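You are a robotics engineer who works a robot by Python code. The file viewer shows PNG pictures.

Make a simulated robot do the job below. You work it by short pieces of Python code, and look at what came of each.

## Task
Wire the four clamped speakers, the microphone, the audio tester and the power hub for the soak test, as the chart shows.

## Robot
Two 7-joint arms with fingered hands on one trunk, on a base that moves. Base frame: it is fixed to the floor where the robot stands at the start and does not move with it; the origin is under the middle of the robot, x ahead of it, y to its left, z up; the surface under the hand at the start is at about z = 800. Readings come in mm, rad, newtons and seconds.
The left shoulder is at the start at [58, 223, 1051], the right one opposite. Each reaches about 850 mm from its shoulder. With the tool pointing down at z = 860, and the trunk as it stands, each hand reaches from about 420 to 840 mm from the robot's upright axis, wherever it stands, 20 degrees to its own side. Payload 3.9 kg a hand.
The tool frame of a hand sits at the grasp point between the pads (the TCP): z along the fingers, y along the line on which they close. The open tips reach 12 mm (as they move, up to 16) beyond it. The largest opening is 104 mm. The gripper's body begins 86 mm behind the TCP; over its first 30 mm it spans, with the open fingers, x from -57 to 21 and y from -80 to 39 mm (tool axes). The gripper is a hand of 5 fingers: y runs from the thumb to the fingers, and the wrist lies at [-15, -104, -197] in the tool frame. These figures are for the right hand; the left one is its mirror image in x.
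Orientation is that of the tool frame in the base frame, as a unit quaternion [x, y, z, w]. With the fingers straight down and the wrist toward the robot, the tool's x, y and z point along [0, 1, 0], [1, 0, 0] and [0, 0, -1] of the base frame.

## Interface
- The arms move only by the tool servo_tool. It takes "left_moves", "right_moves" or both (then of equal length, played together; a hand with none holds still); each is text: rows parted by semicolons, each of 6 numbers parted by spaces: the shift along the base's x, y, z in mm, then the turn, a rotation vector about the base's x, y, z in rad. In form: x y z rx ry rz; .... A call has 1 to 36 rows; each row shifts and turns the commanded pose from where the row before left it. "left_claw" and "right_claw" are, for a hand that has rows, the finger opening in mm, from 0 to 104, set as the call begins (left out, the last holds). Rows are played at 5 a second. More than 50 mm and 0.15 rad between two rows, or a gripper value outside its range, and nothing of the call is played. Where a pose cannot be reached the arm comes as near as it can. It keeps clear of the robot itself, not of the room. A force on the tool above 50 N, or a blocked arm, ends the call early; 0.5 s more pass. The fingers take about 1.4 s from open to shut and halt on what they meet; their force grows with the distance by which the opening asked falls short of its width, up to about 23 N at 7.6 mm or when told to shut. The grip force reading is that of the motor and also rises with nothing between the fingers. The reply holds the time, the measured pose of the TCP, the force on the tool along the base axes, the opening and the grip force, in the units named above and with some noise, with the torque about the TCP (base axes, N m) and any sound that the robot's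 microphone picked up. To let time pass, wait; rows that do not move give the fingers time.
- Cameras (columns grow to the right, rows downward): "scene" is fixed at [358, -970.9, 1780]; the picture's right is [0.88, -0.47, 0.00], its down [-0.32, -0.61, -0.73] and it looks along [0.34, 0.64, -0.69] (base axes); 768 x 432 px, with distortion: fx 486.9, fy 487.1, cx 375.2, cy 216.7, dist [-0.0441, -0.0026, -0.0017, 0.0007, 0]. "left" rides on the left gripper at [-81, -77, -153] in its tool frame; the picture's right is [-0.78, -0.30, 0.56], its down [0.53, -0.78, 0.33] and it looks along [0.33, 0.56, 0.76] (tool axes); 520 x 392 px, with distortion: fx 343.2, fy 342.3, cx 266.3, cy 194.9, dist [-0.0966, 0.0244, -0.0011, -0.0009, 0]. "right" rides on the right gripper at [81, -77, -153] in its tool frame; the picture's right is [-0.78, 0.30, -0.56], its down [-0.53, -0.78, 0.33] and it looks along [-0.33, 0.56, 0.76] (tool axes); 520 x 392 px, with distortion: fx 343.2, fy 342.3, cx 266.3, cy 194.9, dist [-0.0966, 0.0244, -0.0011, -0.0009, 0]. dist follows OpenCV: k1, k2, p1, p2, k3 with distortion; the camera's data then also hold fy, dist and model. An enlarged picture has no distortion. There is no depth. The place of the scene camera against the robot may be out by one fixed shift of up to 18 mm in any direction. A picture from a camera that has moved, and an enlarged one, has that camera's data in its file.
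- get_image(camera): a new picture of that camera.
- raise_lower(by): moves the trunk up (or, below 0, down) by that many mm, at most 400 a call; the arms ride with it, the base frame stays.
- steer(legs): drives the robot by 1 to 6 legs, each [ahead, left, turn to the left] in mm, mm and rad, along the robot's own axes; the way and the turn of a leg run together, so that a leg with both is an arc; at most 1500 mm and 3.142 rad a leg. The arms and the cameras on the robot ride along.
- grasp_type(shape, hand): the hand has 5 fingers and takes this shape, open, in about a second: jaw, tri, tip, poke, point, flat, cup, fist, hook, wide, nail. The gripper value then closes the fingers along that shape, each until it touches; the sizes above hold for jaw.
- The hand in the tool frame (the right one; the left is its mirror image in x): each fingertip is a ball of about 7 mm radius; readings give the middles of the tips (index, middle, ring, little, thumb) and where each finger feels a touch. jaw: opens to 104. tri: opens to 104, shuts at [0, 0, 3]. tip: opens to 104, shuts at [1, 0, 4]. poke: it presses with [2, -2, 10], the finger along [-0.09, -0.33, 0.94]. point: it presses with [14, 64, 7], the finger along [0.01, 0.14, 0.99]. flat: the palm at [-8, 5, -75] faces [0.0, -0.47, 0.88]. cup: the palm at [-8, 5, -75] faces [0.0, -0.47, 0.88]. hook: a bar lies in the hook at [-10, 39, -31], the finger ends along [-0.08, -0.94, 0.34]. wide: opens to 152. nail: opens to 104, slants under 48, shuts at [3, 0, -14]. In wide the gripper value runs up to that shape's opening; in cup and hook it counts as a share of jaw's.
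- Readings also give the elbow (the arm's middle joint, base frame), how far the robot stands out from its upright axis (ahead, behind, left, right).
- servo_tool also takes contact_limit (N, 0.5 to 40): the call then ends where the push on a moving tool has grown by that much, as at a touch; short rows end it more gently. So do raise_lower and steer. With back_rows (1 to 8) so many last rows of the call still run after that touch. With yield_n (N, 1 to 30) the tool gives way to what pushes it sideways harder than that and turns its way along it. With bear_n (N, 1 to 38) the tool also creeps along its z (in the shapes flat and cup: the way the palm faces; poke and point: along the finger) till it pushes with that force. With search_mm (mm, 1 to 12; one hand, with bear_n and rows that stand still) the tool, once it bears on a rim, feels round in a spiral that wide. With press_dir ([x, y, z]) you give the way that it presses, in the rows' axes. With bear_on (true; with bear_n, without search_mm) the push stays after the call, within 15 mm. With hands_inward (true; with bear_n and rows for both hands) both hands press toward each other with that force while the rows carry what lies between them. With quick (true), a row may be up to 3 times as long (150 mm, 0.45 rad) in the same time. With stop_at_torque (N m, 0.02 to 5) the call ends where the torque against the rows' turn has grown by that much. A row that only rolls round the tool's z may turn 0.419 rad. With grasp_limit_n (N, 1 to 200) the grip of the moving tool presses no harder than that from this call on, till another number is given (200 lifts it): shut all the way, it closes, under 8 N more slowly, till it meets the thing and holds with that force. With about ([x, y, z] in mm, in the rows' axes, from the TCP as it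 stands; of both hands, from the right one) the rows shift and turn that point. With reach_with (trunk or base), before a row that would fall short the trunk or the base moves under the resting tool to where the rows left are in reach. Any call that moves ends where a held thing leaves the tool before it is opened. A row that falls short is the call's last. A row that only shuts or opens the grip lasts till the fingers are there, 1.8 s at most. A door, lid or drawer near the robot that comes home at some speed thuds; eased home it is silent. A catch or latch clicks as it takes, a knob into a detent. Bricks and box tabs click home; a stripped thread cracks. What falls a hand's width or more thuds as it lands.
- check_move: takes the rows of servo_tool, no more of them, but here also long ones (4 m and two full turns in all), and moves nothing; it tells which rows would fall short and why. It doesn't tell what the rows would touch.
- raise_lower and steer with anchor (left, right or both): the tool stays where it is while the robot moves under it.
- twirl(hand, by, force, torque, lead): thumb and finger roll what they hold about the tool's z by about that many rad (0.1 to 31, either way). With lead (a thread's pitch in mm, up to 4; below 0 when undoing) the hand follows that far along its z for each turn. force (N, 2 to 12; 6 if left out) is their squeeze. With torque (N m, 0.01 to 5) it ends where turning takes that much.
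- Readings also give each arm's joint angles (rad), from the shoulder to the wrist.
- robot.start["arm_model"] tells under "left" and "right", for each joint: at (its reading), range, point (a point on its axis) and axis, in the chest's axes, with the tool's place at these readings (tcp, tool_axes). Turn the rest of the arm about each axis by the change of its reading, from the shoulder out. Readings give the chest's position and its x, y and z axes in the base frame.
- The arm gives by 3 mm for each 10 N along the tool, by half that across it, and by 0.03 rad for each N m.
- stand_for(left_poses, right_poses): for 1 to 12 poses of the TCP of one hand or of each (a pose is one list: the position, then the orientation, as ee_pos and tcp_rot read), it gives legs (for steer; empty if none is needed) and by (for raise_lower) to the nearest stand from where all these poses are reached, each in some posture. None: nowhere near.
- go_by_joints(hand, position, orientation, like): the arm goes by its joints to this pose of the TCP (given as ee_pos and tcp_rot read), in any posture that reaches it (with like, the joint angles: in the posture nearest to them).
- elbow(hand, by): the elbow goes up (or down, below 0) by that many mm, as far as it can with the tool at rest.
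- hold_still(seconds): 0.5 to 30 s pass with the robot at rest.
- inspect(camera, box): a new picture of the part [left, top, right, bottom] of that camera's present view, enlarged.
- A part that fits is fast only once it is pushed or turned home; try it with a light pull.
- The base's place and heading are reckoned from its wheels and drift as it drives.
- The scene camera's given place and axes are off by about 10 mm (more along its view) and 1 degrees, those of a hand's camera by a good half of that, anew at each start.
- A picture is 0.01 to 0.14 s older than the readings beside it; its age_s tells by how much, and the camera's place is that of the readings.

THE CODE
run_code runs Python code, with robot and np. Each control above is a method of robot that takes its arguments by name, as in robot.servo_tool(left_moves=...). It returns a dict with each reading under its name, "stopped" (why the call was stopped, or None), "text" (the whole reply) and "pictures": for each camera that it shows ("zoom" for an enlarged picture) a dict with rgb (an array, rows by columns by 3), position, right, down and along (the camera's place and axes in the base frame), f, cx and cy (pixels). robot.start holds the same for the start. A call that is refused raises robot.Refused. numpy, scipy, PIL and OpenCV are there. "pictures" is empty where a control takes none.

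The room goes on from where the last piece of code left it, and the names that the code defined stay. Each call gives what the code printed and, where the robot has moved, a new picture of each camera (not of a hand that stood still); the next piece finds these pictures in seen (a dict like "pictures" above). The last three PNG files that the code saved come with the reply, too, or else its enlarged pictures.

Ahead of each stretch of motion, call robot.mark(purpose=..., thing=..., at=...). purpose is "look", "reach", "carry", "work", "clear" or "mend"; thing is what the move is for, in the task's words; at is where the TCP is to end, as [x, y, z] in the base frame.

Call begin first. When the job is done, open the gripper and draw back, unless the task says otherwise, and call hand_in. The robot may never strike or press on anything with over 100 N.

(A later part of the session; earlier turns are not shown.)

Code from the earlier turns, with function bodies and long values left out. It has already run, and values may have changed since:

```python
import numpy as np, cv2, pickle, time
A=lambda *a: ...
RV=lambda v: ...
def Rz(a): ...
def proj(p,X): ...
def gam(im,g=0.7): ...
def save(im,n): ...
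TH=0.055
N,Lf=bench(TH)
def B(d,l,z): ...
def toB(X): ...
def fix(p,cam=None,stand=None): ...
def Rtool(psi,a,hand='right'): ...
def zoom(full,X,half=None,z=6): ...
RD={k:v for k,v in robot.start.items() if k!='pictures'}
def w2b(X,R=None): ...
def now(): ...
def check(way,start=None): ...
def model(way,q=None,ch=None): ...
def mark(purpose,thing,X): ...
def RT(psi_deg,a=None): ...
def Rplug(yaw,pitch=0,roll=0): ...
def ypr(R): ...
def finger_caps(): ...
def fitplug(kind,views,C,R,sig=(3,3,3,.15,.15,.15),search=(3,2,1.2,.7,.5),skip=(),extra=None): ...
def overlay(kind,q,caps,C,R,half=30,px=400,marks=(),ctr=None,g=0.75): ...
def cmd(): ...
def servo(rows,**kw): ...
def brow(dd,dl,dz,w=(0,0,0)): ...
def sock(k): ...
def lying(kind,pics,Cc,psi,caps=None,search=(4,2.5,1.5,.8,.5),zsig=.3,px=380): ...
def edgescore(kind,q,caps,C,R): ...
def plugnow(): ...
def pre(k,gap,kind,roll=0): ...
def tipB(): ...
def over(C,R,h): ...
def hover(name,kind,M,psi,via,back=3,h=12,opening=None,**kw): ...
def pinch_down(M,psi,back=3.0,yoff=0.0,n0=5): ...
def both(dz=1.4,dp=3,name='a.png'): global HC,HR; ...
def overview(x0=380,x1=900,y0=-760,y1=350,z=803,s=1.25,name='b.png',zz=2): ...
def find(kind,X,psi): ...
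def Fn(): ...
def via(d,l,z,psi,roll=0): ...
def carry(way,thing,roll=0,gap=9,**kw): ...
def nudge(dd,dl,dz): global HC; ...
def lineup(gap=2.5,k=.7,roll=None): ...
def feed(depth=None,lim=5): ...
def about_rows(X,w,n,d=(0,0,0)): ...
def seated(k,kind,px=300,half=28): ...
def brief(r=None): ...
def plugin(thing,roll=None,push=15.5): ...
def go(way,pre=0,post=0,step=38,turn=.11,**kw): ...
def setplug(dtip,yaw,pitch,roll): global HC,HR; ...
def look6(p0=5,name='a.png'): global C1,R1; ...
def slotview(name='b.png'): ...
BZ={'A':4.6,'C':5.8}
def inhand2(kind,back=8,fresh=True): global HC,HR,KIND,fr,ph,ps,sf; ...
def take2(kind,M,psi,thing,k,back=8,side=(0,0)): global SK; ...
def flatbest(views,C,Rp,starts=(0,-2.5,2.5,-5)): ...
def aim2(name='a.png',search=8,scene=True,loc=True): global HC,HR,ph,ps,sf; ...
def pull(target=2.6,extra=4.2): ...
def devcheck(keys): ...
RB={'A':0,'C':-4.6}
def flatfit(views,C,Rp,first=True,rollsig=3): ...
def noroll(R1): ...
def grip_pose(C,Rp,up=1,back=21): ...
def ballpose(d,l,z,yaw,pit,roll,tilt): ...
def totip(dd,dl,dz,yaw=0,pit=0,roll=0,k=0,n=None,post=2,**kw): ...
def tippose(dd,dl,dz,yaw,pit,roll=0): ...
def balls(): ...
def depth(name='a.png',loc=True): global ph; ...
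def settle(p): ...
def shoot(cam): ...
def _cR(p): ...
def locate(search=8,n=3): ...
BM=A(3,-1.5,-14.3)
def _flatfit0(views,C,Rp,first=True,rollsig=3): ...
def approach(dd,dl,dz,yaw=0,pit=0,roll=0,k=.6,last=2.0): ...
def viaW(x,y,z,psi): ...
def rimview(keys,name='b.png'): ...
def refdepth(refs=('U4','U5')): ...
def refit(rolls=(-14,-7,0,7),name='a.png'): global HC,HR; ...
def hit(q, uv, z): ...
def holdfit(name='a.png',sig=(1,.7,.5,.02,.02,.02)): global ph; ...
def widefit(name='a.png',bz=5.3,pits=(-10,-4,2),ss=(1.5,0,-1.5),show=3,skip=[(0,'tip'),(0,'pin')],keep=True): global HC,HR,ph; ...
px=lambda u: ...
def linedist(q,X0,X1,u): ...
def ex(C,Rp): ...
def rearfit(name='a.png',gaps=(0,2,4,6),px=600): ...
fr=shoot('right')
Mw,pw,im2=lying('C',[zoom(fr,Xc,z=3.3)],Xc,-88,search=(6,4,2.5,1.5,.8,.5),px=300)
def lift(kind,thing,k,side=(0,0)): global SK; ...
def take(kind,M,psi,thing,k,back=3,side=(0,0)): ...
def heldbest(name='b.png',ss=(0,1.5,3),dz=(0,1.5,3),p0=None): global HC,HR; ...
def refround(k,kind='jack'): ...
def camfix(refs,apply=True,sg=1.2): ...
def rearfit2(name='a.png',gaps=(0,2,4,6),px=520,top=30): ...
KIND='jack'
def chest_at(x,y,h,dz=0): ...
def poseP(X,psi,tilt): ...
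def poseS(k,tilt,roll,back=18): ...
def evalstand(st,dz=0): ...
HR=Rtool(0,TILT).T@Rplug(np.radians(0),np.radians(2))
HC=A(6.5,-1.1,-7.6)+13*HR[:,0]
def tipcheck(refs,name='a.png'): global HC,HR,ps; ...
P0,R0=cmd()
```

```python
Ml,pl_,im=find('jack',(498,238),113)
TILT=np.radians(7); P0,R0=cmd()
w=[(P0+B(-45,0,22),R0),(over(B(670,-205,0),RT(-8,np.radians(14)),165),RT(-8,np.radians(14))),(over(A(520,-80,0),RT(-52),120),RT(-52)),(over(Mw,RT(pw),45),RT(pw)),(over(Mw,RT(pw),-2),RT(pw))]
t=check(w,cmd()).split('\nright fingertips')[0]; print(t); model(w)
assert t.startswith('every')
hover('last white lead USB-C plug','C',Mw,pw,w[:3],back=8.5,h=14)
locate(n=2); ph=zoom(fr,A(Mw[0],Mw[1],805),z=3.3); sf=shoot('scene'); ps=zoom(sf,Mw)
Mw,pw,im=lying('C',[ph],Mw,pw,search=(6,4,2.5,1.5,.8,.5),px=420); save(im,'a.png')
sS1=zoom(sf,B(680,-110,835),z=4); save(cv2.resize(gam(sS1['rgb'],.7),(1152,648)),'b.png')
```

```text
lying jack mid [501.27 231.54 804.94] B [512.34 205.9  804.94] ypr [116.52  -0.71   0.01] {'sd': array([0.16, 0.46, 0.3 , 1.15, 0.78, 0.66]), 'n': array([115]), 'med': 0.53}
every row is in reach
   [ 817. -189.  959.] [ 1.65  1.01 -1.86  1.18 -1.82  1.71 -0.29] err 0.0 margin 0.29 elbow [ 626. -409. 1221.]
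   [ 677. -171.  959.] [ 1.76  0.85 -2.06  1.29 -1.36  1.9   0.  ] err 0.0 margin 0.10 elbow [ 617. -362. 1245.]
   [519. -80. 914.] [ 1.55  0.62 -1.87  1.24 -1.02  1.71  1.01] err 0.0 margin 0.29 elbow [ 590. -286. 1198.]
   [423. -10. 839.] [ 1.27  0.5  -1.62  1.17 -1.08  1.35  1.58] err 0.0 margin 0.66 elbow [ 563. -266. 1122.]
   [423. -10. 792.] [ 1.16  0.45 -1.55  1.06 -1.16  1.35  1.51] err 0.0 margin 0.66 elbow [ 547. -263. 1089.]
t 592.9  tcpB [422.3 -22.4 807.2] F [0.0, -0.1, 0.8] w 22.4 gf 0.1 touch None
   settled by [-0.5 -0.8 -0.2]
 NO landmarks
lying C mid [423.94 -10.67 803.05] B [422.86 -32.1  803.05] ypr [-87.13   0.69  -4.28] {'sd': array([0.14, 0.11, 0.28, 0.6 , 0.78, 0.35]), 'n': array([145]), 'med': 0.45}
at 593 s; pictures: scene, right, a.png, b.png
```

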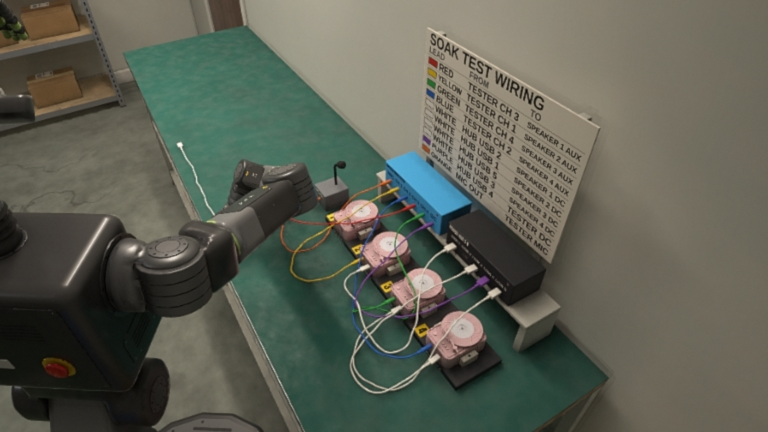

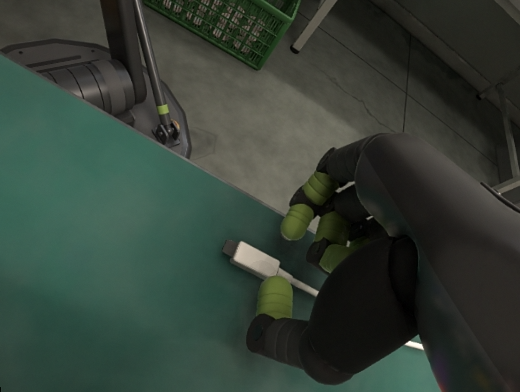

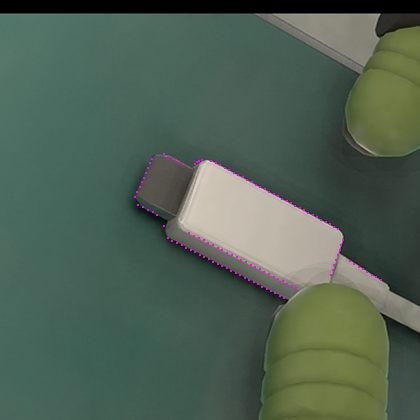

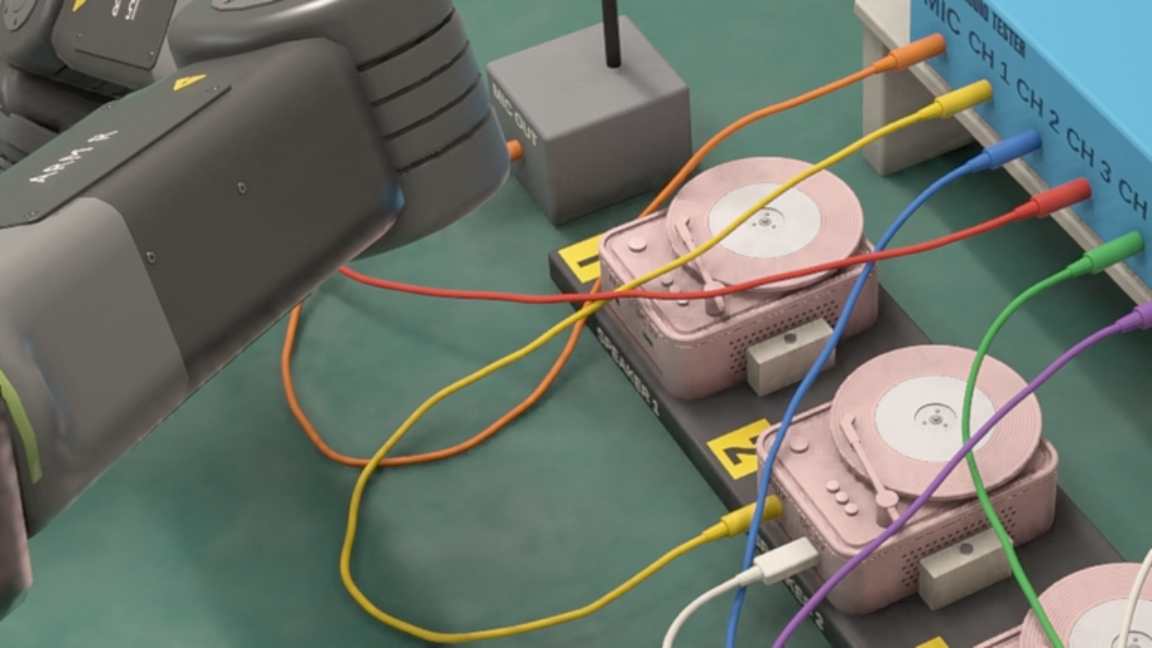

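```python
pinch_down(Mw,pw,8.5,n0=4)
r=servo(np.zeros((7,6)),right_claw=0,grasp_limit_n=5,bear_n=4,press_dir=[0,0,-1]); print(r['right_fingertips'][0],r['right_fingertips'][4]); SK='D1'
assert r.get('right_touch') and r['right_touch'][0] and r['right_touch'][4] and r['right_gripper_width']>5,'no hold'
mark('carry','last white lead USB-C plug to S1 DC',sock('D1')-N*40)
r=servo([brow(0,0,4),brow(0,-1,8),brow(1,-5,8),brow(2,-9,8),brow(2,-9,6)],right_claw=0,grasp_limit_n=13)
BZ['C']=4.2; im=inhand2('C',8.5); print(RD['right_fingertips'][0],RD['right_fingertips'][4])
sf=shoot('scene'); C,Rp=plugnow(); ps=zoom(sf,C)
save(np.hstack([im,overlay('C',fix(ps),[],C,Rp,20,480,ctr=C,g=.6)]),'a.png')
```

```text
t 594.3  tcpB [422.1 -22.5 793.3] F [0.08, -0.14, 1.48] w 22.3 gf 0.1 touch {0: [2.3, 18.0, -7.3], 4: [-1.9, -20.7, -7.5]}
    pinch off target [-0.35  0.27  0.24]
t 596.3  tcpB [421.5 -22.1 792.7] F [-0.37, -0.03, 4.13] w 8.6 gf 4.8 touch {0: [2.5, 7.4, -10.4], 4: [2.8, -7.0, -12.4]}
[2.8, 9.1, -13.8] [2.0, -12.5, -16.2]
t 597.8  tcpB [426.8 -48.  825. ] F [-0.4, 0.4, 0.5] w 6.8 gf 12.9 touch {0: [3.9, 5.7, -11.0], 4: [5.1, -7.6, -11.7]}
   settled by [-1.1 -0.2 -0.4]
in hand [25.26 -1.89 -7.83] [7.02 3.2  1.28] balls [-22.46   1.     4.66] [90] 0.27
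[5.6, 8.9, -12.5] [3.6, -11.3, -15.4]
at 598 s; pictures: scene, right, a.png
```

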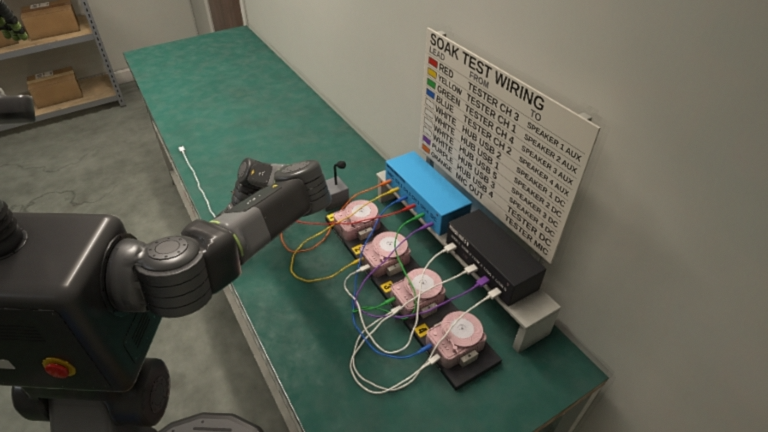

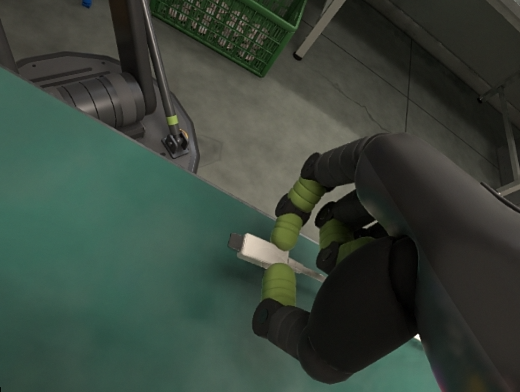

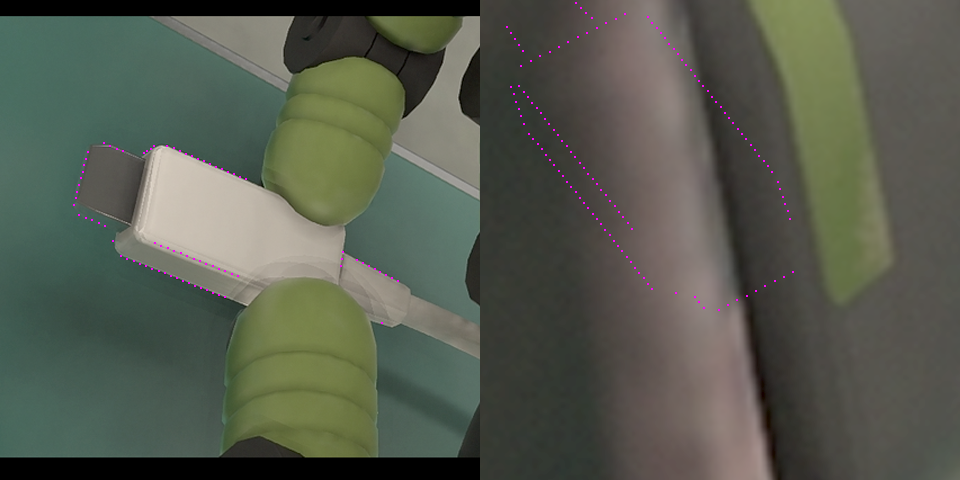

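```python
way=[via(470,-135,850,-72,0),via(545,-185,862,-48,0),via(605,-196,858,-28,0)]
print(check(way+[tippose(-30,-30,8,-8,0,0),tippose(-5,0,0,0,0,0),tippose(14,0,0,0,0,0)],cmd()).split('\nright fingertips')[0])
go(way,step=28,turn=.11,post=1)
aim2(); print(RD['right_fingertips'][0],RD['right_fingertips'][4])
```

```text
every row is in reach
t 600.9  tcpB [ 584.9 -183.1  847.7] F [-0.3, -0.5, 0.6] w 6.3 gf 12.8 touch {0: [1.9, 5.0, -10.2], 4: [2.0, -7.3, -9.4]}
   settled by [-0.6 -0.8  0. ]
 NO landmarks
 1 cam: tip [-93.76 -69.08  16.4 ] ypr [-44.65  -3.29   1.11] balls [-22.5    0.64   4.55] [107] 0.54
 2 cam: tip [-93.26 -68.85  17.22] ypr [-44.12  -2.44   0.97] balls [-22.58   0.4    4.14] [109  82] 0.61
 in hand [24.78  1.41 -7.63] [-6.16  0.41  3.4 ] cmd-meas [-0.04  1.4   0.78]
[2.5, 9.7, -13.1] [4.1, -13.6, -15.1]
at 601 s; pictures: scene, right, a.png
```

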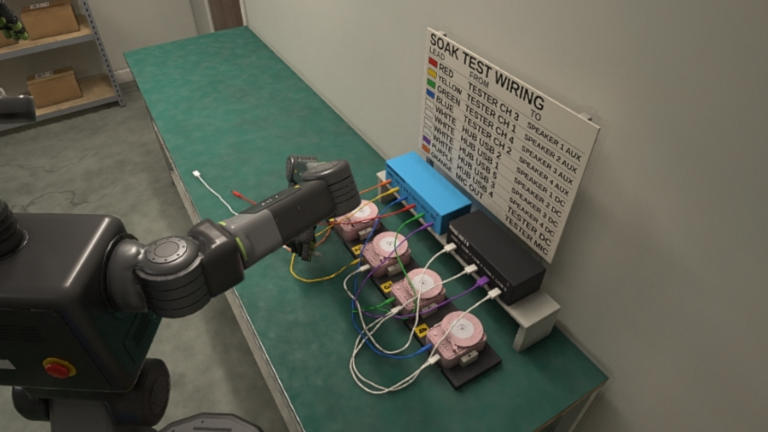

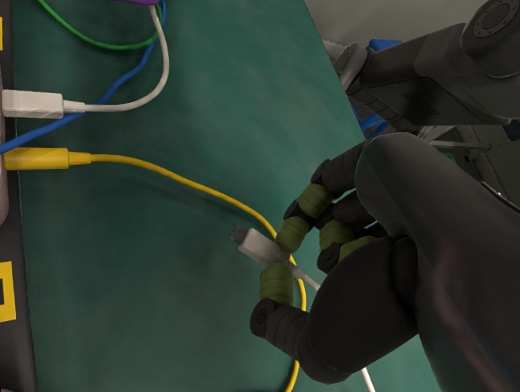

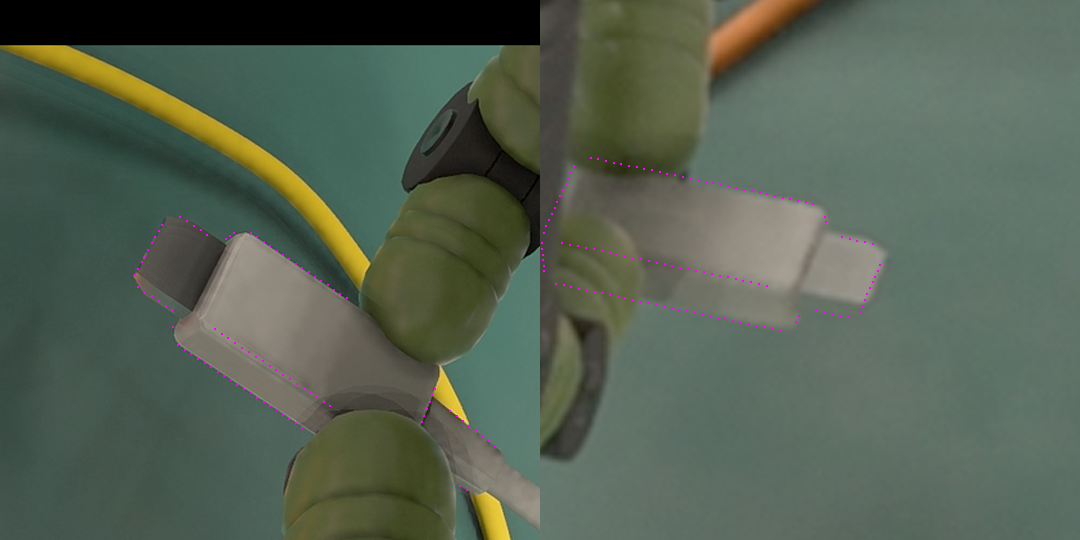

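```python
def camfix2(refs,sg=1.2):
    """as camfix, but the shift also goes into the hand picture's pose (through CORR)"""
    d=camfix(refs,apply=False,sg=sg); P,R=now(); Pb,Rb=w2b(P+B(*d),R); RD['right_ee_pos']=Pb.round(2).tolist(); return B(*d)
def twofit(dc,name='a.png',rolls=(0,),scene=True,sig=(3,3,3,.15,.1,.1),skip=()):
    global HC,HR,ph,ps
    C,Rp=plugnow(); ph=zoom(fr,C-dc-N*8,z=4); q=dict(fix(ph)); q['position']=q['position']+dc; caps=finger_caps(); V=[(q,caps)]
    if scene: sf=shoot('scene'); ps=zoom(sf,C); V.append((fix(ps),caps))
    P,R=now(); b=np.radians(RB.get(KIND,0)); a=np.radians(ypr(Rp)); out=[]
    for r0 in rolls:
        C1,R1,inf=fitplug(KIND,V,C,Rplug(a[0],a[1],a[2]+np.radians(r0)+b),sig=sig,search=(1.5,1,.7,.5),skip=skip); out.append((edgescore(KIND,q,caps,C1,R1),C1,R1,inf))
    s,C1,R1,inf=max(out,key=lambda o:o[0]); HC=R.T@(C1-P); HR=R.T@R1@RV([-b,0,0])
    print(' tip',tipB().round(2),'ypr',ypr(Rz(-TH)@R@HR).round(1),'in hand',HC.round(2),ypr(Rtool(0,TILT)@HR).round(1),'balls in plug',(R1.T@(P+R@BM-C1)).round(1),inf['n'],inf['med'],'cmd-meas',toB(cmd()[0]-P).round(1))
    save(np.hstack([overlay(KIND,v[0],caps if i==0 else [],C1,R1,22,540,[sock(SK)],ctr=C1-R1[:,0]*8,g=.7) for i,v in enumerate(V)]),name)
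dc=camfix2([('A2','jack',True),('D2','C',True)])
twofit(dc,rolls=(0,-5,5))
```

```text
A2 known [ 0.3 -0.  -0. ] seen off by [-0.23  0.36 -0.03] ray [-0.03 -0.55]
   D2 known [-0.1 -0.1 -0. ] seen off by [ 0.22  0.07 -0.15] ray [-0.04 -0.74]
   camera is off by [ 0.   -0.32 -0.07] sd [0.28 0.62 0.93]
 tip [-93.19 -69.08  17.32] ypr [-44.2  -2.7   2.6] in hand [24.8   1.3  -7.83] [-6.2  0.1  5.1] balls in plug [-22.6   0.4   3.8] [107  79] 0.62 cmd-meas [-0.   1.7  0.8]
at 601 s; pictures: a.png
```

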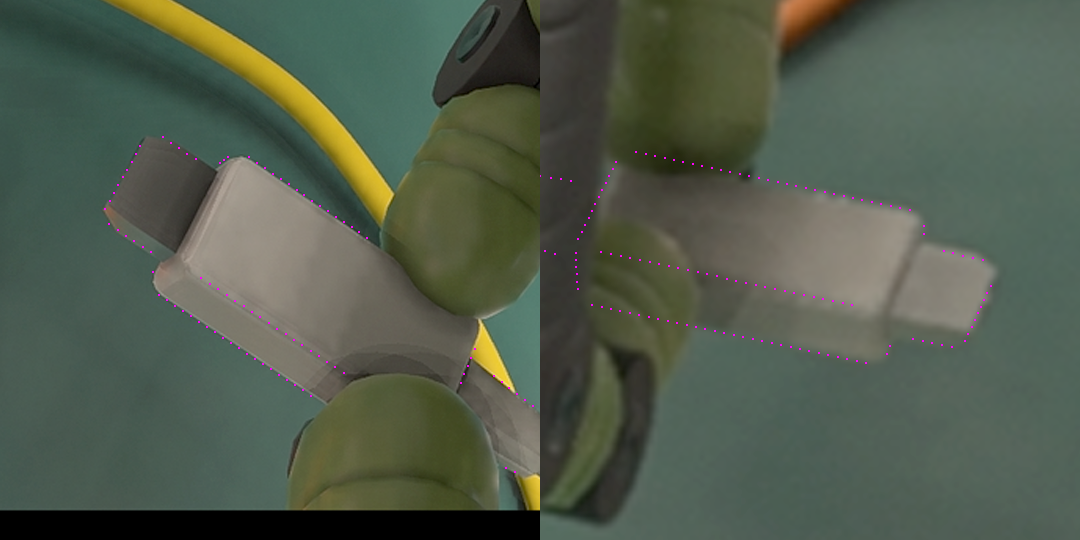

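```python
HR=Rtool(0,TILT).T@Rplug(np.radians(-6.2),np.radians(.2),np.radians(3.5)); BZ['C']=4.0
way=[tippose(-55,-50,9,-20,0,1),tippose(-27,-27,2,-5,0,1),tippose(-16,-6,1,0,0,1),tippose(-9,.4,1,0,0,1)]
mark('carry','last white lead USB-C plug to S1 DC',way[-1][0])
go(way,step=14,turn=.09,post=1)
aim2(); print(RD['right_fingertips'][0],RD['right_fingertips'][4])
```

```text
t 603.2  tcpB [ 660.5 -136.8  830.5] F [0.6, -0.4, 0.5] w 6.3 gf 13.0 touch {0: [1.6, 4.9, -10.0], 4: [0.9, -7.3, -11.1]}
   settled by [-1.  -0.9 -1.6]
 landmarks ['dsc1'] (0.13, []) ex [-0.6 -0.1 -0.4  0.1 -0.8 -0.1] st [-7.67  0.01 20.52]
 1 cam: tip [-10.34   0.29  -1.12] ypr [ 1.37 -0.72 -3.75] balls [-22.36   0.2    4.56] [100] 0.4
 2 cam: tip [-10.33   0.36  -0.99] ypr [ 1.51 -0.46 -4.  ] balls [-22.34   0.18   4.56] [101   3] 0.39
 in hand [24.51  0.92 -7.13] [-4.52  0.06 -1.39] cmd-meas [1.18 0.52 1.07]
[2.5, 9.7, -13.1] [4.1, -13.6, -15.1]
at 603 s; pictures: scene, right, a.png
```

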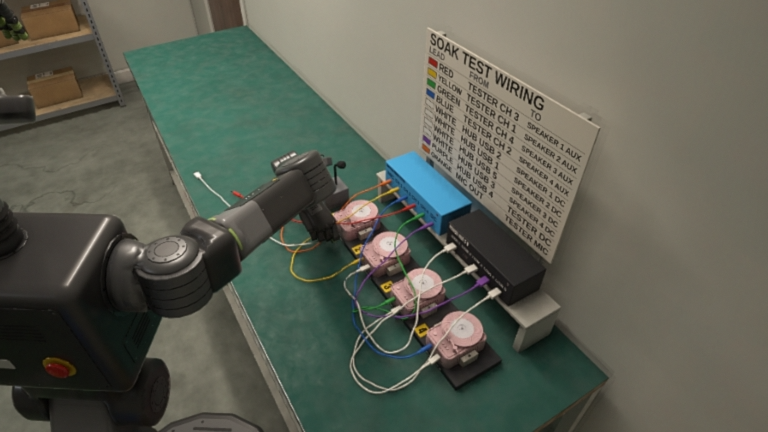

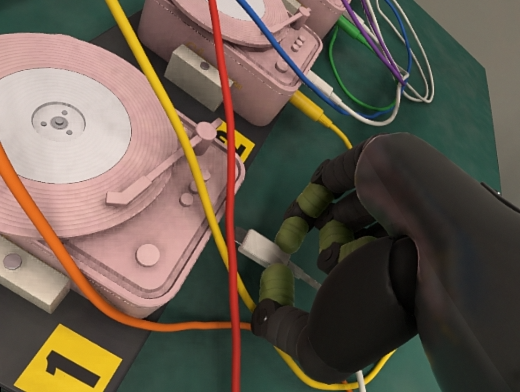

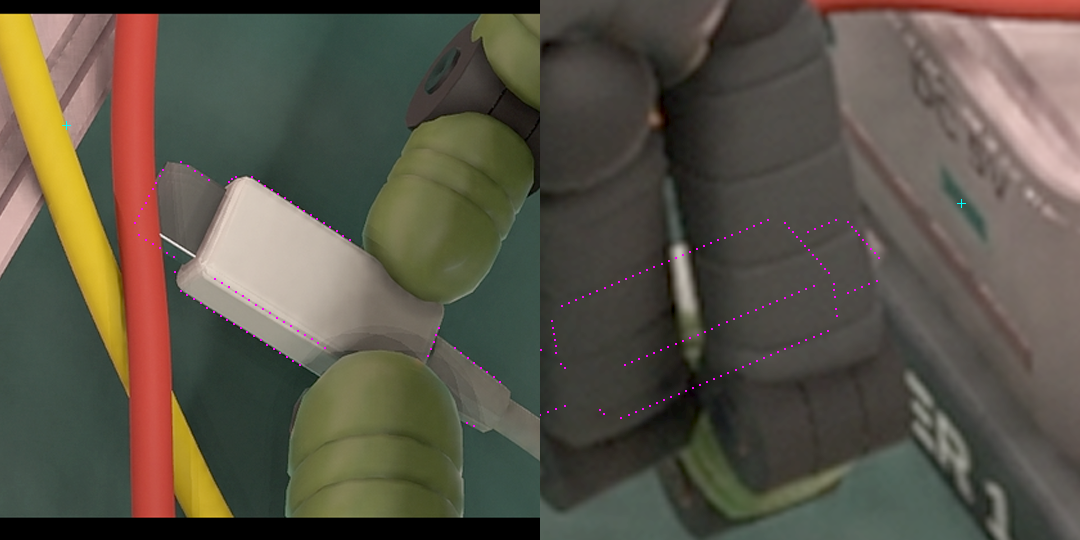

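```python
qs=fix(ps); C,Rp=plugnow(); ctr=C.copy()
def bigview(q,X,half=16,pxs=720,marks=()):
    sc=q['f']/np.linalg.norm(X-q['position']); s=pxs/(2*half*sc); c=proj(q,X)
    im=cv2.warpAffine(q['rgb'],np.array([[s,0,pxs/2-c[0]*s],[0,s,pxs/2-c[1]*s]]),(pxs,pxs),flags=cv2.INTER_CUBIC); im=np.ascontiguousarray(gam(im,.6))
    for M_ in marks:
        u=(proj(q,M_)-c)*s+pxs/2; cv2.drawMarker(im,(int(u[0]),int(u[1])),(255,0,255),cv2.MARKER_CROSS,12,1)
    return im,(lambda u:(A(u)-pxs/2)/s+c),sc
im,px,sc=bigview(qs,C,20,800,[sock(SK)]); save(im,'a.png')
dc=camfix2([('A2','jack',True)])
```

```text
A2 known [0.3 0.  0. ] seen off by [ 0.11  1.31 -0.2 ] ray [-0.22 -1.42]
   camera is off by [ 0.01 -0.52  0.74] sd [0.4  0.98 0.7 ]
at 603 s; pictures: a.png
```

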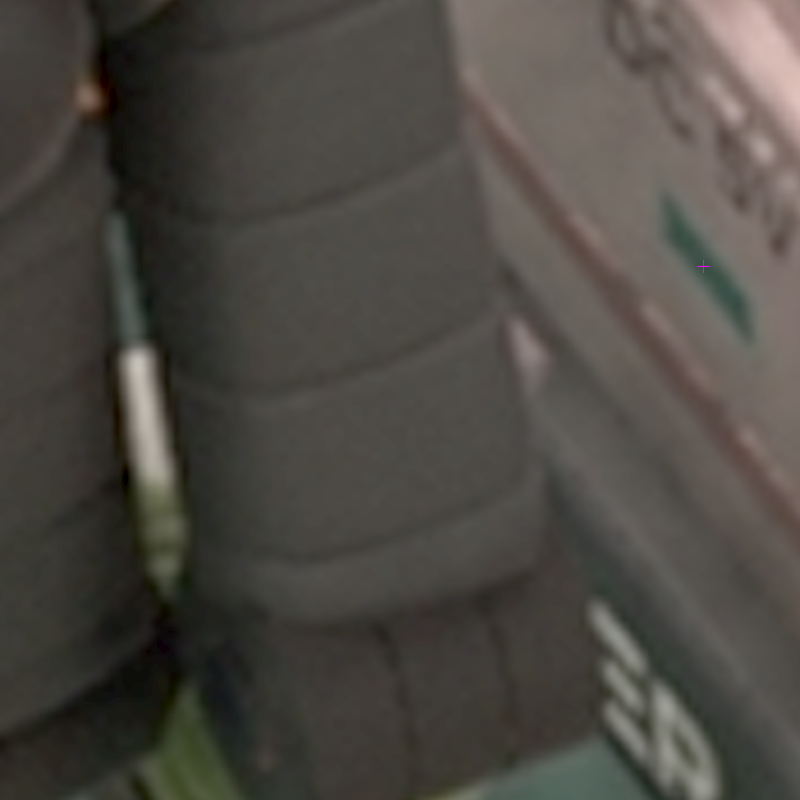

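```python
def manualfit(cons,dc,name='a.png'):
    global HC,HR
    C,Rp=plugnow(); q=dict(fix(zoom(fr,C-dc-N*8,z=4))); q['position']=q['position']+dc; caps=finger_caps(); b=np.radians(RB[KIND]); P,R=now()
    def ex(C,Rp): return [linedist(qs,C+Rp@A(a),C+Rp@A(b_),px(u))/s for a,b_,u,s in cons]
    C1,R1,inf=fitplug(KIND,[(q,caps)],C,Rp@RV([b,0,0]),sig=(3,3,3,.1,.15,.1),search=(1,.7,.5,.4),extra=ex)
    HC=R.T@(C1-P); HR=R.T@R1@RV([-b,0,0])
    print(' tip',tipB().round(2),'ypr',ypr(Rz(-TH)@R@HR).round(1),'in hand',HC.round(2),ypr(Rtool(0,TILT)@HR).round(1),'balls in plug',(R1.T@(P+R@BM-C1)).round(1),inf['med'],np.round(ex(C1,R1),1),'cmd-meas',toB(cmd()[0]-P).round(1))
    save(np.hstack([overlay(KIND,q,caps,C1,R1,20,540,[sock(SK)],ctr=C1-N*9,g=.8),overlay(KIND,qs,[],C1,R1,20,540,[sock(SK)],ctr=C1,g=.6)]),name)
manualfit([((-26,5.6,3.2),(0,5.6,3.2),(136,346),.3),((6.7,4,1.25),(6.7,-3,1.25),(533,336),.25),((0,-3.9,-1.0),(6.7,-3.9,-1.0),(540,383),.6)],dc)
```

```text
tip [-10.19   0.35   0.59] ypr [ 1.7 -0.1 -3.4] in hand [24.79  0.48 -7.92] [-4.3  0.4 -0.8] balls in plug [-22.5  -0.1   3.9] 0.57 [-2.   1.6 -0.4] cmd-meas [1.2 1.  0.3]
at 603 s; pictures: a.png
```

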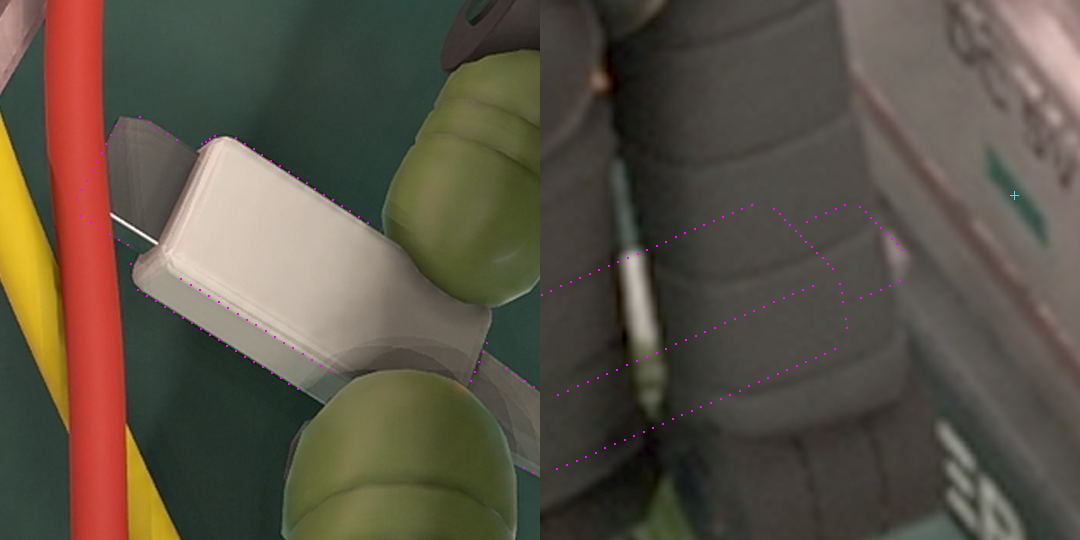

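```python
mark('work','last white lead USB-C plug into S1 DC',pre(SK,-6.7,'C')[0])
approach(-2.7,-.2,0,yaw=1.0,pit=.8,roll=-1,k=.8,last=3.0)
locate(n=2); dc=camfix2([('A2','jack',True)]); print(tipB(),toB(cmd()[0]-now()[0]))
sf=shoot('scene'); C,Rp=plugnow(); ps=zoom(sf,C); qs=fix(ps)
im,px,sc=bigview(qs,C,20,800,[sock(SK),C+Rp@A(6.7,-3.6,1.25),C+Rp@A(-10,5.6,3.2),C+Rp@A(-14,5.6,3.2)]); 
q=dict(fix(zoom(fr,C-dc-N*8,z=4))); q['position']=q['position']+dc
save(np.hstack([im,overlay('C',q,finger_caps(),C,Rp@RV([np.radians(RB['C']),0,0]),22,800,[sock(SK)],ctr=C-N*8,g=.7)]),'a.png')
```

```text
t 604.1  tcpB [ 667.  -137.7  828.8] F [-1.1, 0.4, -0.1] w 6.3 gf 13.0 touch {0: [1.1, 4.7, -10.5], 4: [1.3, -6.5, -10.5]}
   settled by [-0.1  0.8 -0.8]
 landmarks ['dsc1'] (0.14, []) ex [ 0.5 -0.4  0.2  0.3  0.6  0.3] st [-7.68 -0.01 20.52]
   A2 known [0.3 0.  0. ] seen off by [-0.52  0.16 -0.18] ray [-0.25 -1.34]
   camera is off by [ 0.46 -0.19  0.14] sd [0.41 0.96 0.72]
[-3.49 -0.25 -0.02] [1.   0.36 0.11]
at 604 s; pictures: scene, right, a.png
```

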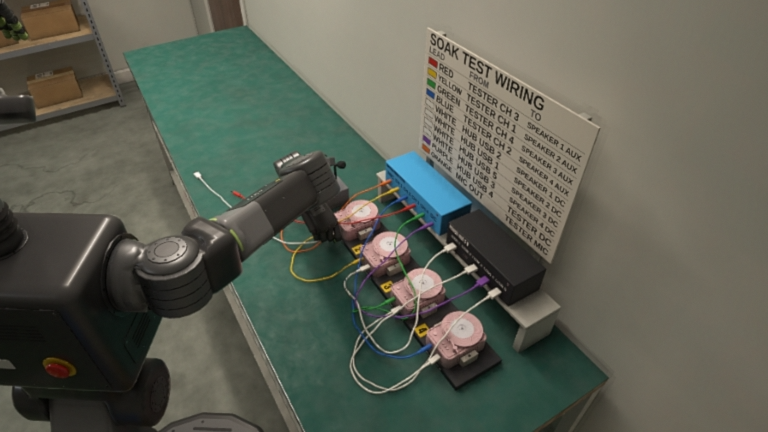

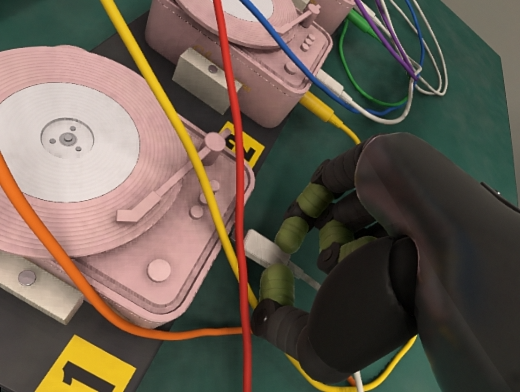

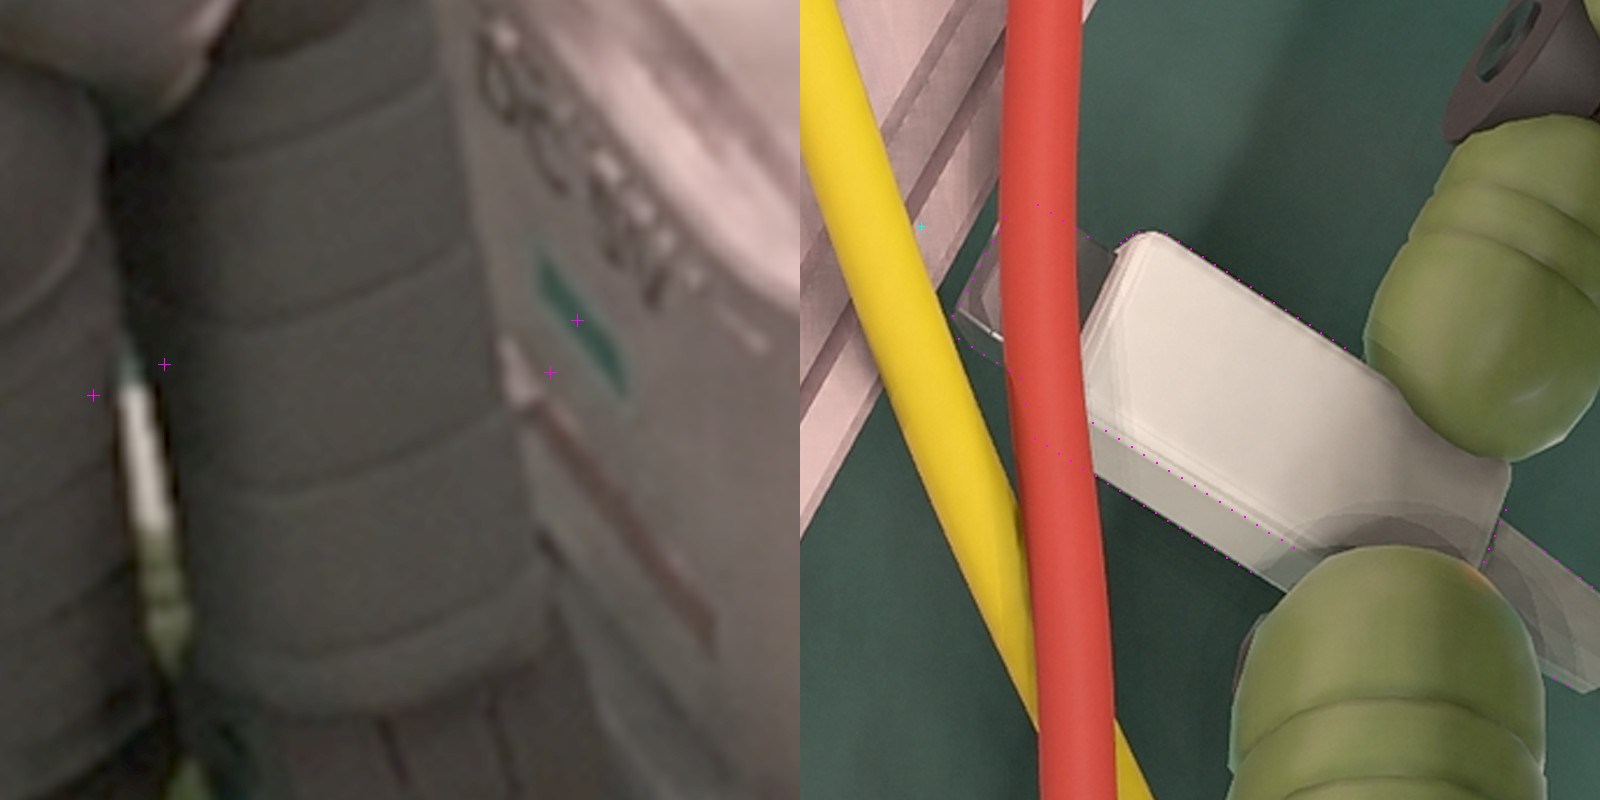

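```python
servo([brow(1.5,0,.2),brow(1.5,0,0),brow(1.6,0,0),brow(1.5,0,0),np.zeros(6),np.zeros(6)])
locate(n=2); dc=camfix2([('A2','jack',True)]); print(tipB(),toB(cmd()[0]-now()[0]))
sf=shoot('scene'); C,Rp=plugnow(); ps=zoom(sf,C); qs=fix(ps)
im,px,sc=bigview(qs,C,20,600,[sock(SK),C+Rp@A(6.7,-3.6,1.25),C+Rp@A(-10,5.6,3.2),C+Rp@A(-14,5.6,3.2)]); 
q=dict(fix(zoom(fr,C-dc-N*8,z=4))); q['position']=q['position']+dc
save(np.hstack([im,overlay('C',q,finger_caps(),C,Rp@RV([np.radians(RB['C']),0,0]),22,600,[sock(SK)],ctr=C-N*8,g=.7)]),'a.png')
```

```text
t 605.3  tcpB [ 672.4 -137.7  828.5] F [-2.57, -0.58, -0.27] w 6.3 gf 12.9 touch {0: [0.8, 4.6, -9.7], 4: [0.7, -7.2, -10.8]}
   settled by [-1.3 -1.   0.6]
 landmarks ['dsc1'] (0.22, []) ex [-0.7  0.7 -0.3 -0.6 -0.9 -0.5] st [-7.68  0.01 20.53]
   A2 known [0.3 0.  0. ] seen off by [-0.45  0.57 -0.18] ray [-0.28 -1.33]
   camera is off by [ 0.45 -0.35  0.34] sd [0.42 0.95 0.73]
[ 1.29 -0.57  0.54] [ 2.33  0.7  -0.27]
at 605 s; pictures: scene, right, a.png
```

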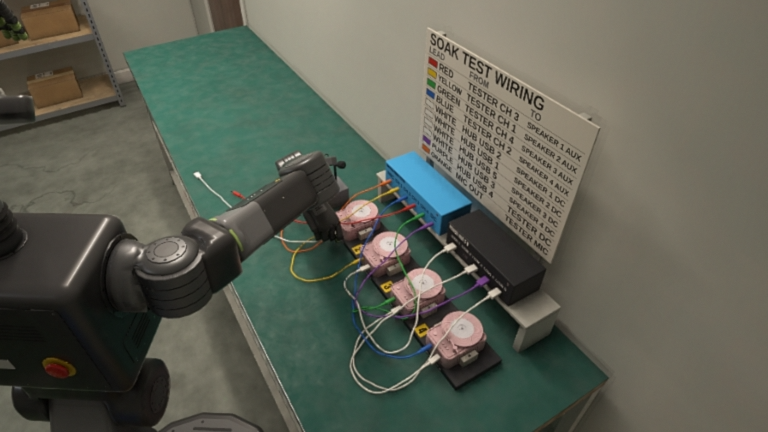

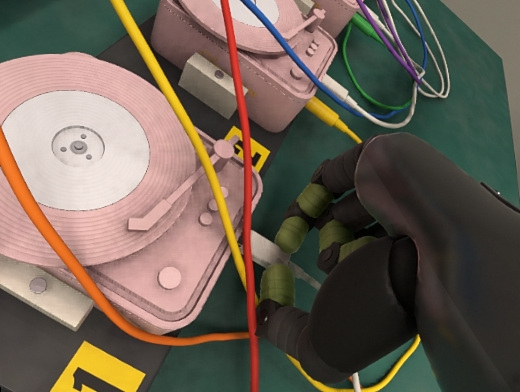

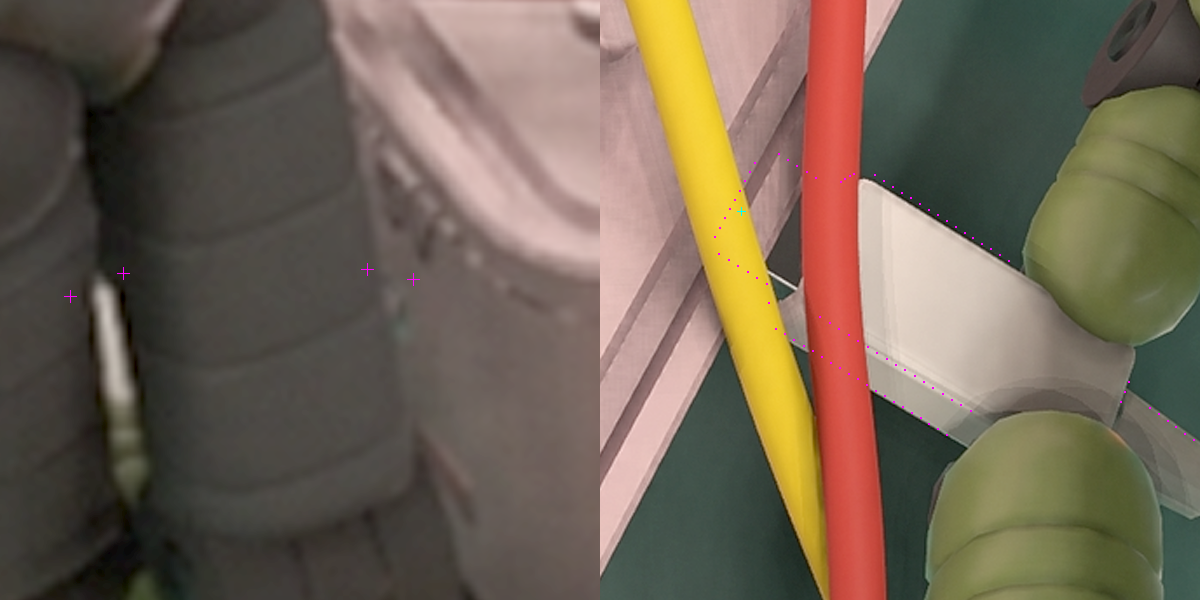

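```python
rearfit('b.png',gaps=(4,6,8))
servo([brow(1.3,0,0),brow(1.3,0,0),np.zeros(6)],right_claw=0,grasp_limit_n=15)
locate(n=2); print(tipB()); rearfit(gaps=(3,5,7))
```

```text
front [-6.5 -0.2 -0.6] ypr [ 3.7  3.  -5.8] balls [-27.9  -0.9   4. ] [(4.7, -6.5), (4.7, -6.5), (4.7, -6.5)]
t 606.2  tcpB [ 676.2 -137.   830.2] F [-1.8, 0.3, -0.4] w 4.5 gf 15.0 touch {0: [8.1, 5.2, -8.1], 4: [3.0, -7.4, -9.3]}
   settled by [-0.8 -0.5 -1.1]
 landmarks ['dsc1'] (0.02, []) ex [ 0.1 -0.   0.1 -0.   0.1  0. ] st [-7.68  0.   20.53]
[ 4.71 -0.11  0.69]
 front [-4.2 -0.3  0.2] ypr [-3.8 -1.3  0.3] balls [-24.5  -0.5   4.1] [(1.8, -4.2), (1.8, -3.2), (1.5, -7.2)]
at 606 s; pictures: scene, right, b.png, a.png
```

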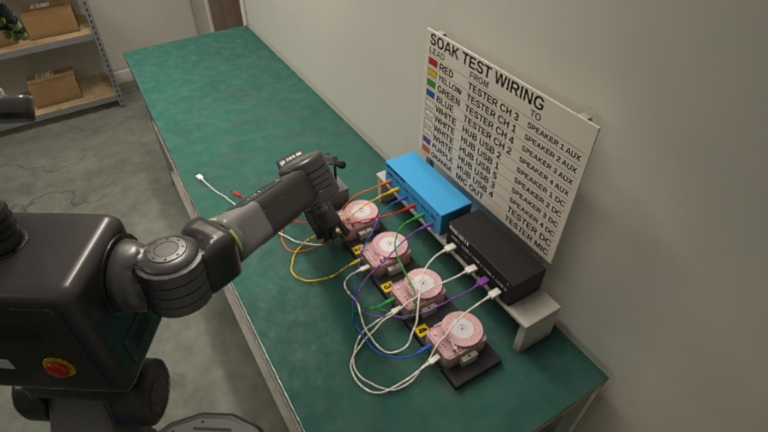

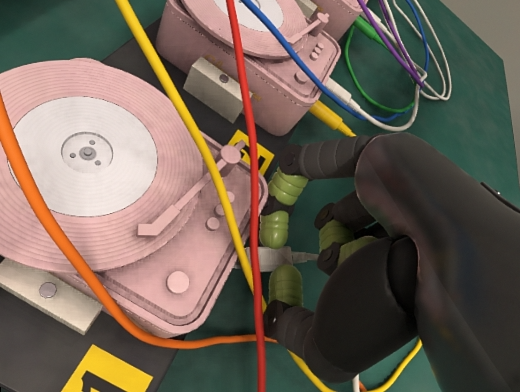

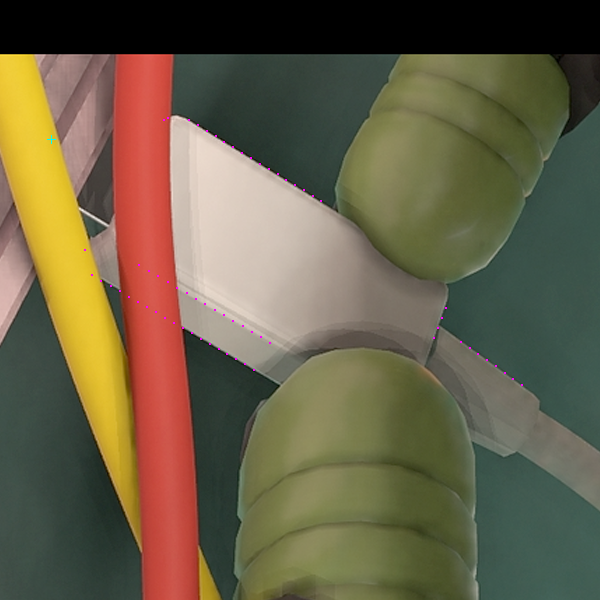

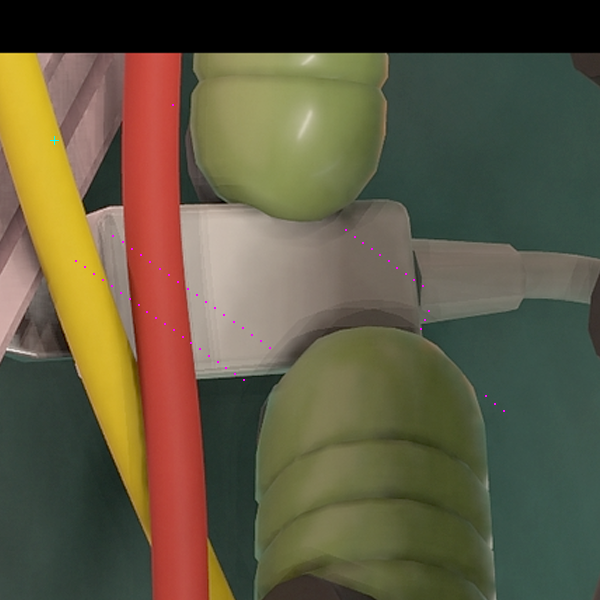

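```python
mark('mend','last white lead USB-C plug (missed the slot)',now()[0]-N*10)
servo([brow(-3,0,0),brow(-4,0,0),brow(-4,0,0),np.zeros(6),np.zeros(6)],right_claw=0,grasp_limit_n=12)
locate(n=2); print(RD['right_fingertips'][0],RD['right_fingertips'][4])
a=zoom(fr,now()[0]+now()[1]@A(10,0,-8),z=3.5); sf=shoot('scene'); b_=zoom(sf,sock('D1')-N*15)
save(np.hstack([cv2.resize(gam(a['rgb'],.7),(780,588)),cv2.resize(gam(b_['rgb'],.6),(1045,588))[:,200:850]]),'a.png')
```

```text
t 607.4  tcpB [ 666.  -136.7  830.2] F [0.46, -0.26, 0.01] w 4.8 gf 8.7 touch {0: [0.5, 5.3, -9.2], 4: [-0.4, -6.9, -9.5]}
   settled by [-1.  -0.4 -1.7]
 landmarks ['dsc1'] (0.12, []) ex [ 0.  -0.5 -0.1  0.5  0.   0.3] st [-7.67  0.02 20.5 ]
[2.7, 10.0, -11.7] [1.3, -13.2, -14.7]
at 607 s; pictures: scene, right, a.png
```

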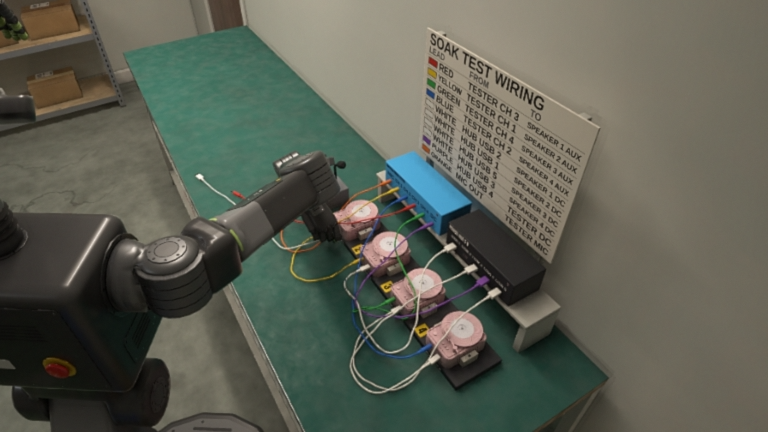

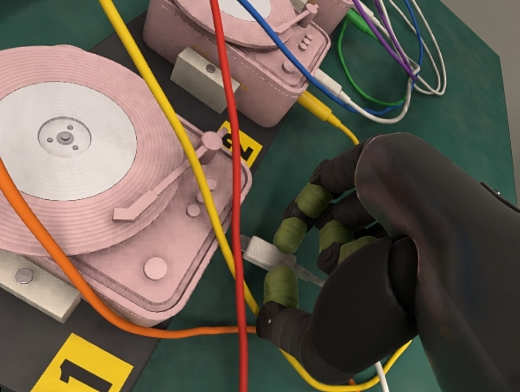

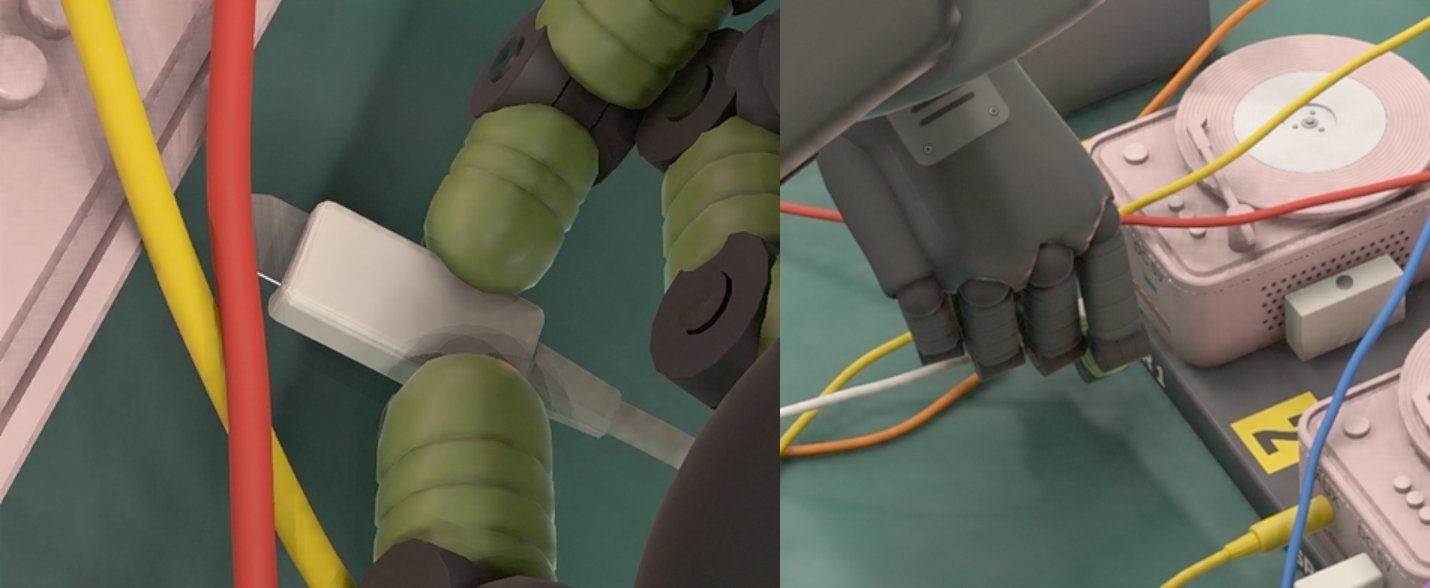

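```python
HC=A(23.5,-1,-6.5); HR=Rtool(0,TILT).T@Rplug(0,0,0)
widefit(bz=5.5,show=5,pits=(-8,-2,4),ss=(1.5,0,-1.5,-3))
print(HC,ypr(Rtool(0,TILT)@HR))
sf=shoot('scene'); C,Rp=plugnow(); ps=zoom(sf,C); qs=fix(ps)
im,px,sc=bigview(qs,C,20,600,[sock(SK),C+Rp@A(6.7,-3.6,1.25),C+Rp@A(-10,5.6,3.2),C+Rp@A(-14,5.6,3.2)]); save(im,'b.png')
```

```text
4.82 tip [-9.7   0.83 -3.41] ypr [ 4.9 -3.6 -2. ] balls in plug [-18.5   0.2   5.7] [83] 0.35
   4.82 tip [-9.69  0.85 -3.38] ypr [ 4.9 -3.5 -2. ] balls in plug [-18.5   0.2   5.7] [83] 0.36
   4.78 tip [-9.71  0.84 -3.39] ypr [ 4.7 -3.8 -2. ] balls in plug [-18.5   0.2   5.6] [82] 0.4
   4.77 tip [-9.77  0.33 -4.46] ypr [ 3.8 -5.8 -2.1] balls in plug [-18.7   0.2   5.8] [84] 0.35
   4.77 tip [-9.81  0.28 -4.56] ypr [ 3.7 -5.9 -2. ] balls in plug [-18.7   0.2   5.9] [85] 0.34
   balls [-34.4  -0.4   3.8] cmd-meas [ 0.5  0.2 -0.1]
[20.04 -0.47 -5.21] [-0.66 -3.94 -1.58]
at 607 s; pictures: a.png, b.png
```

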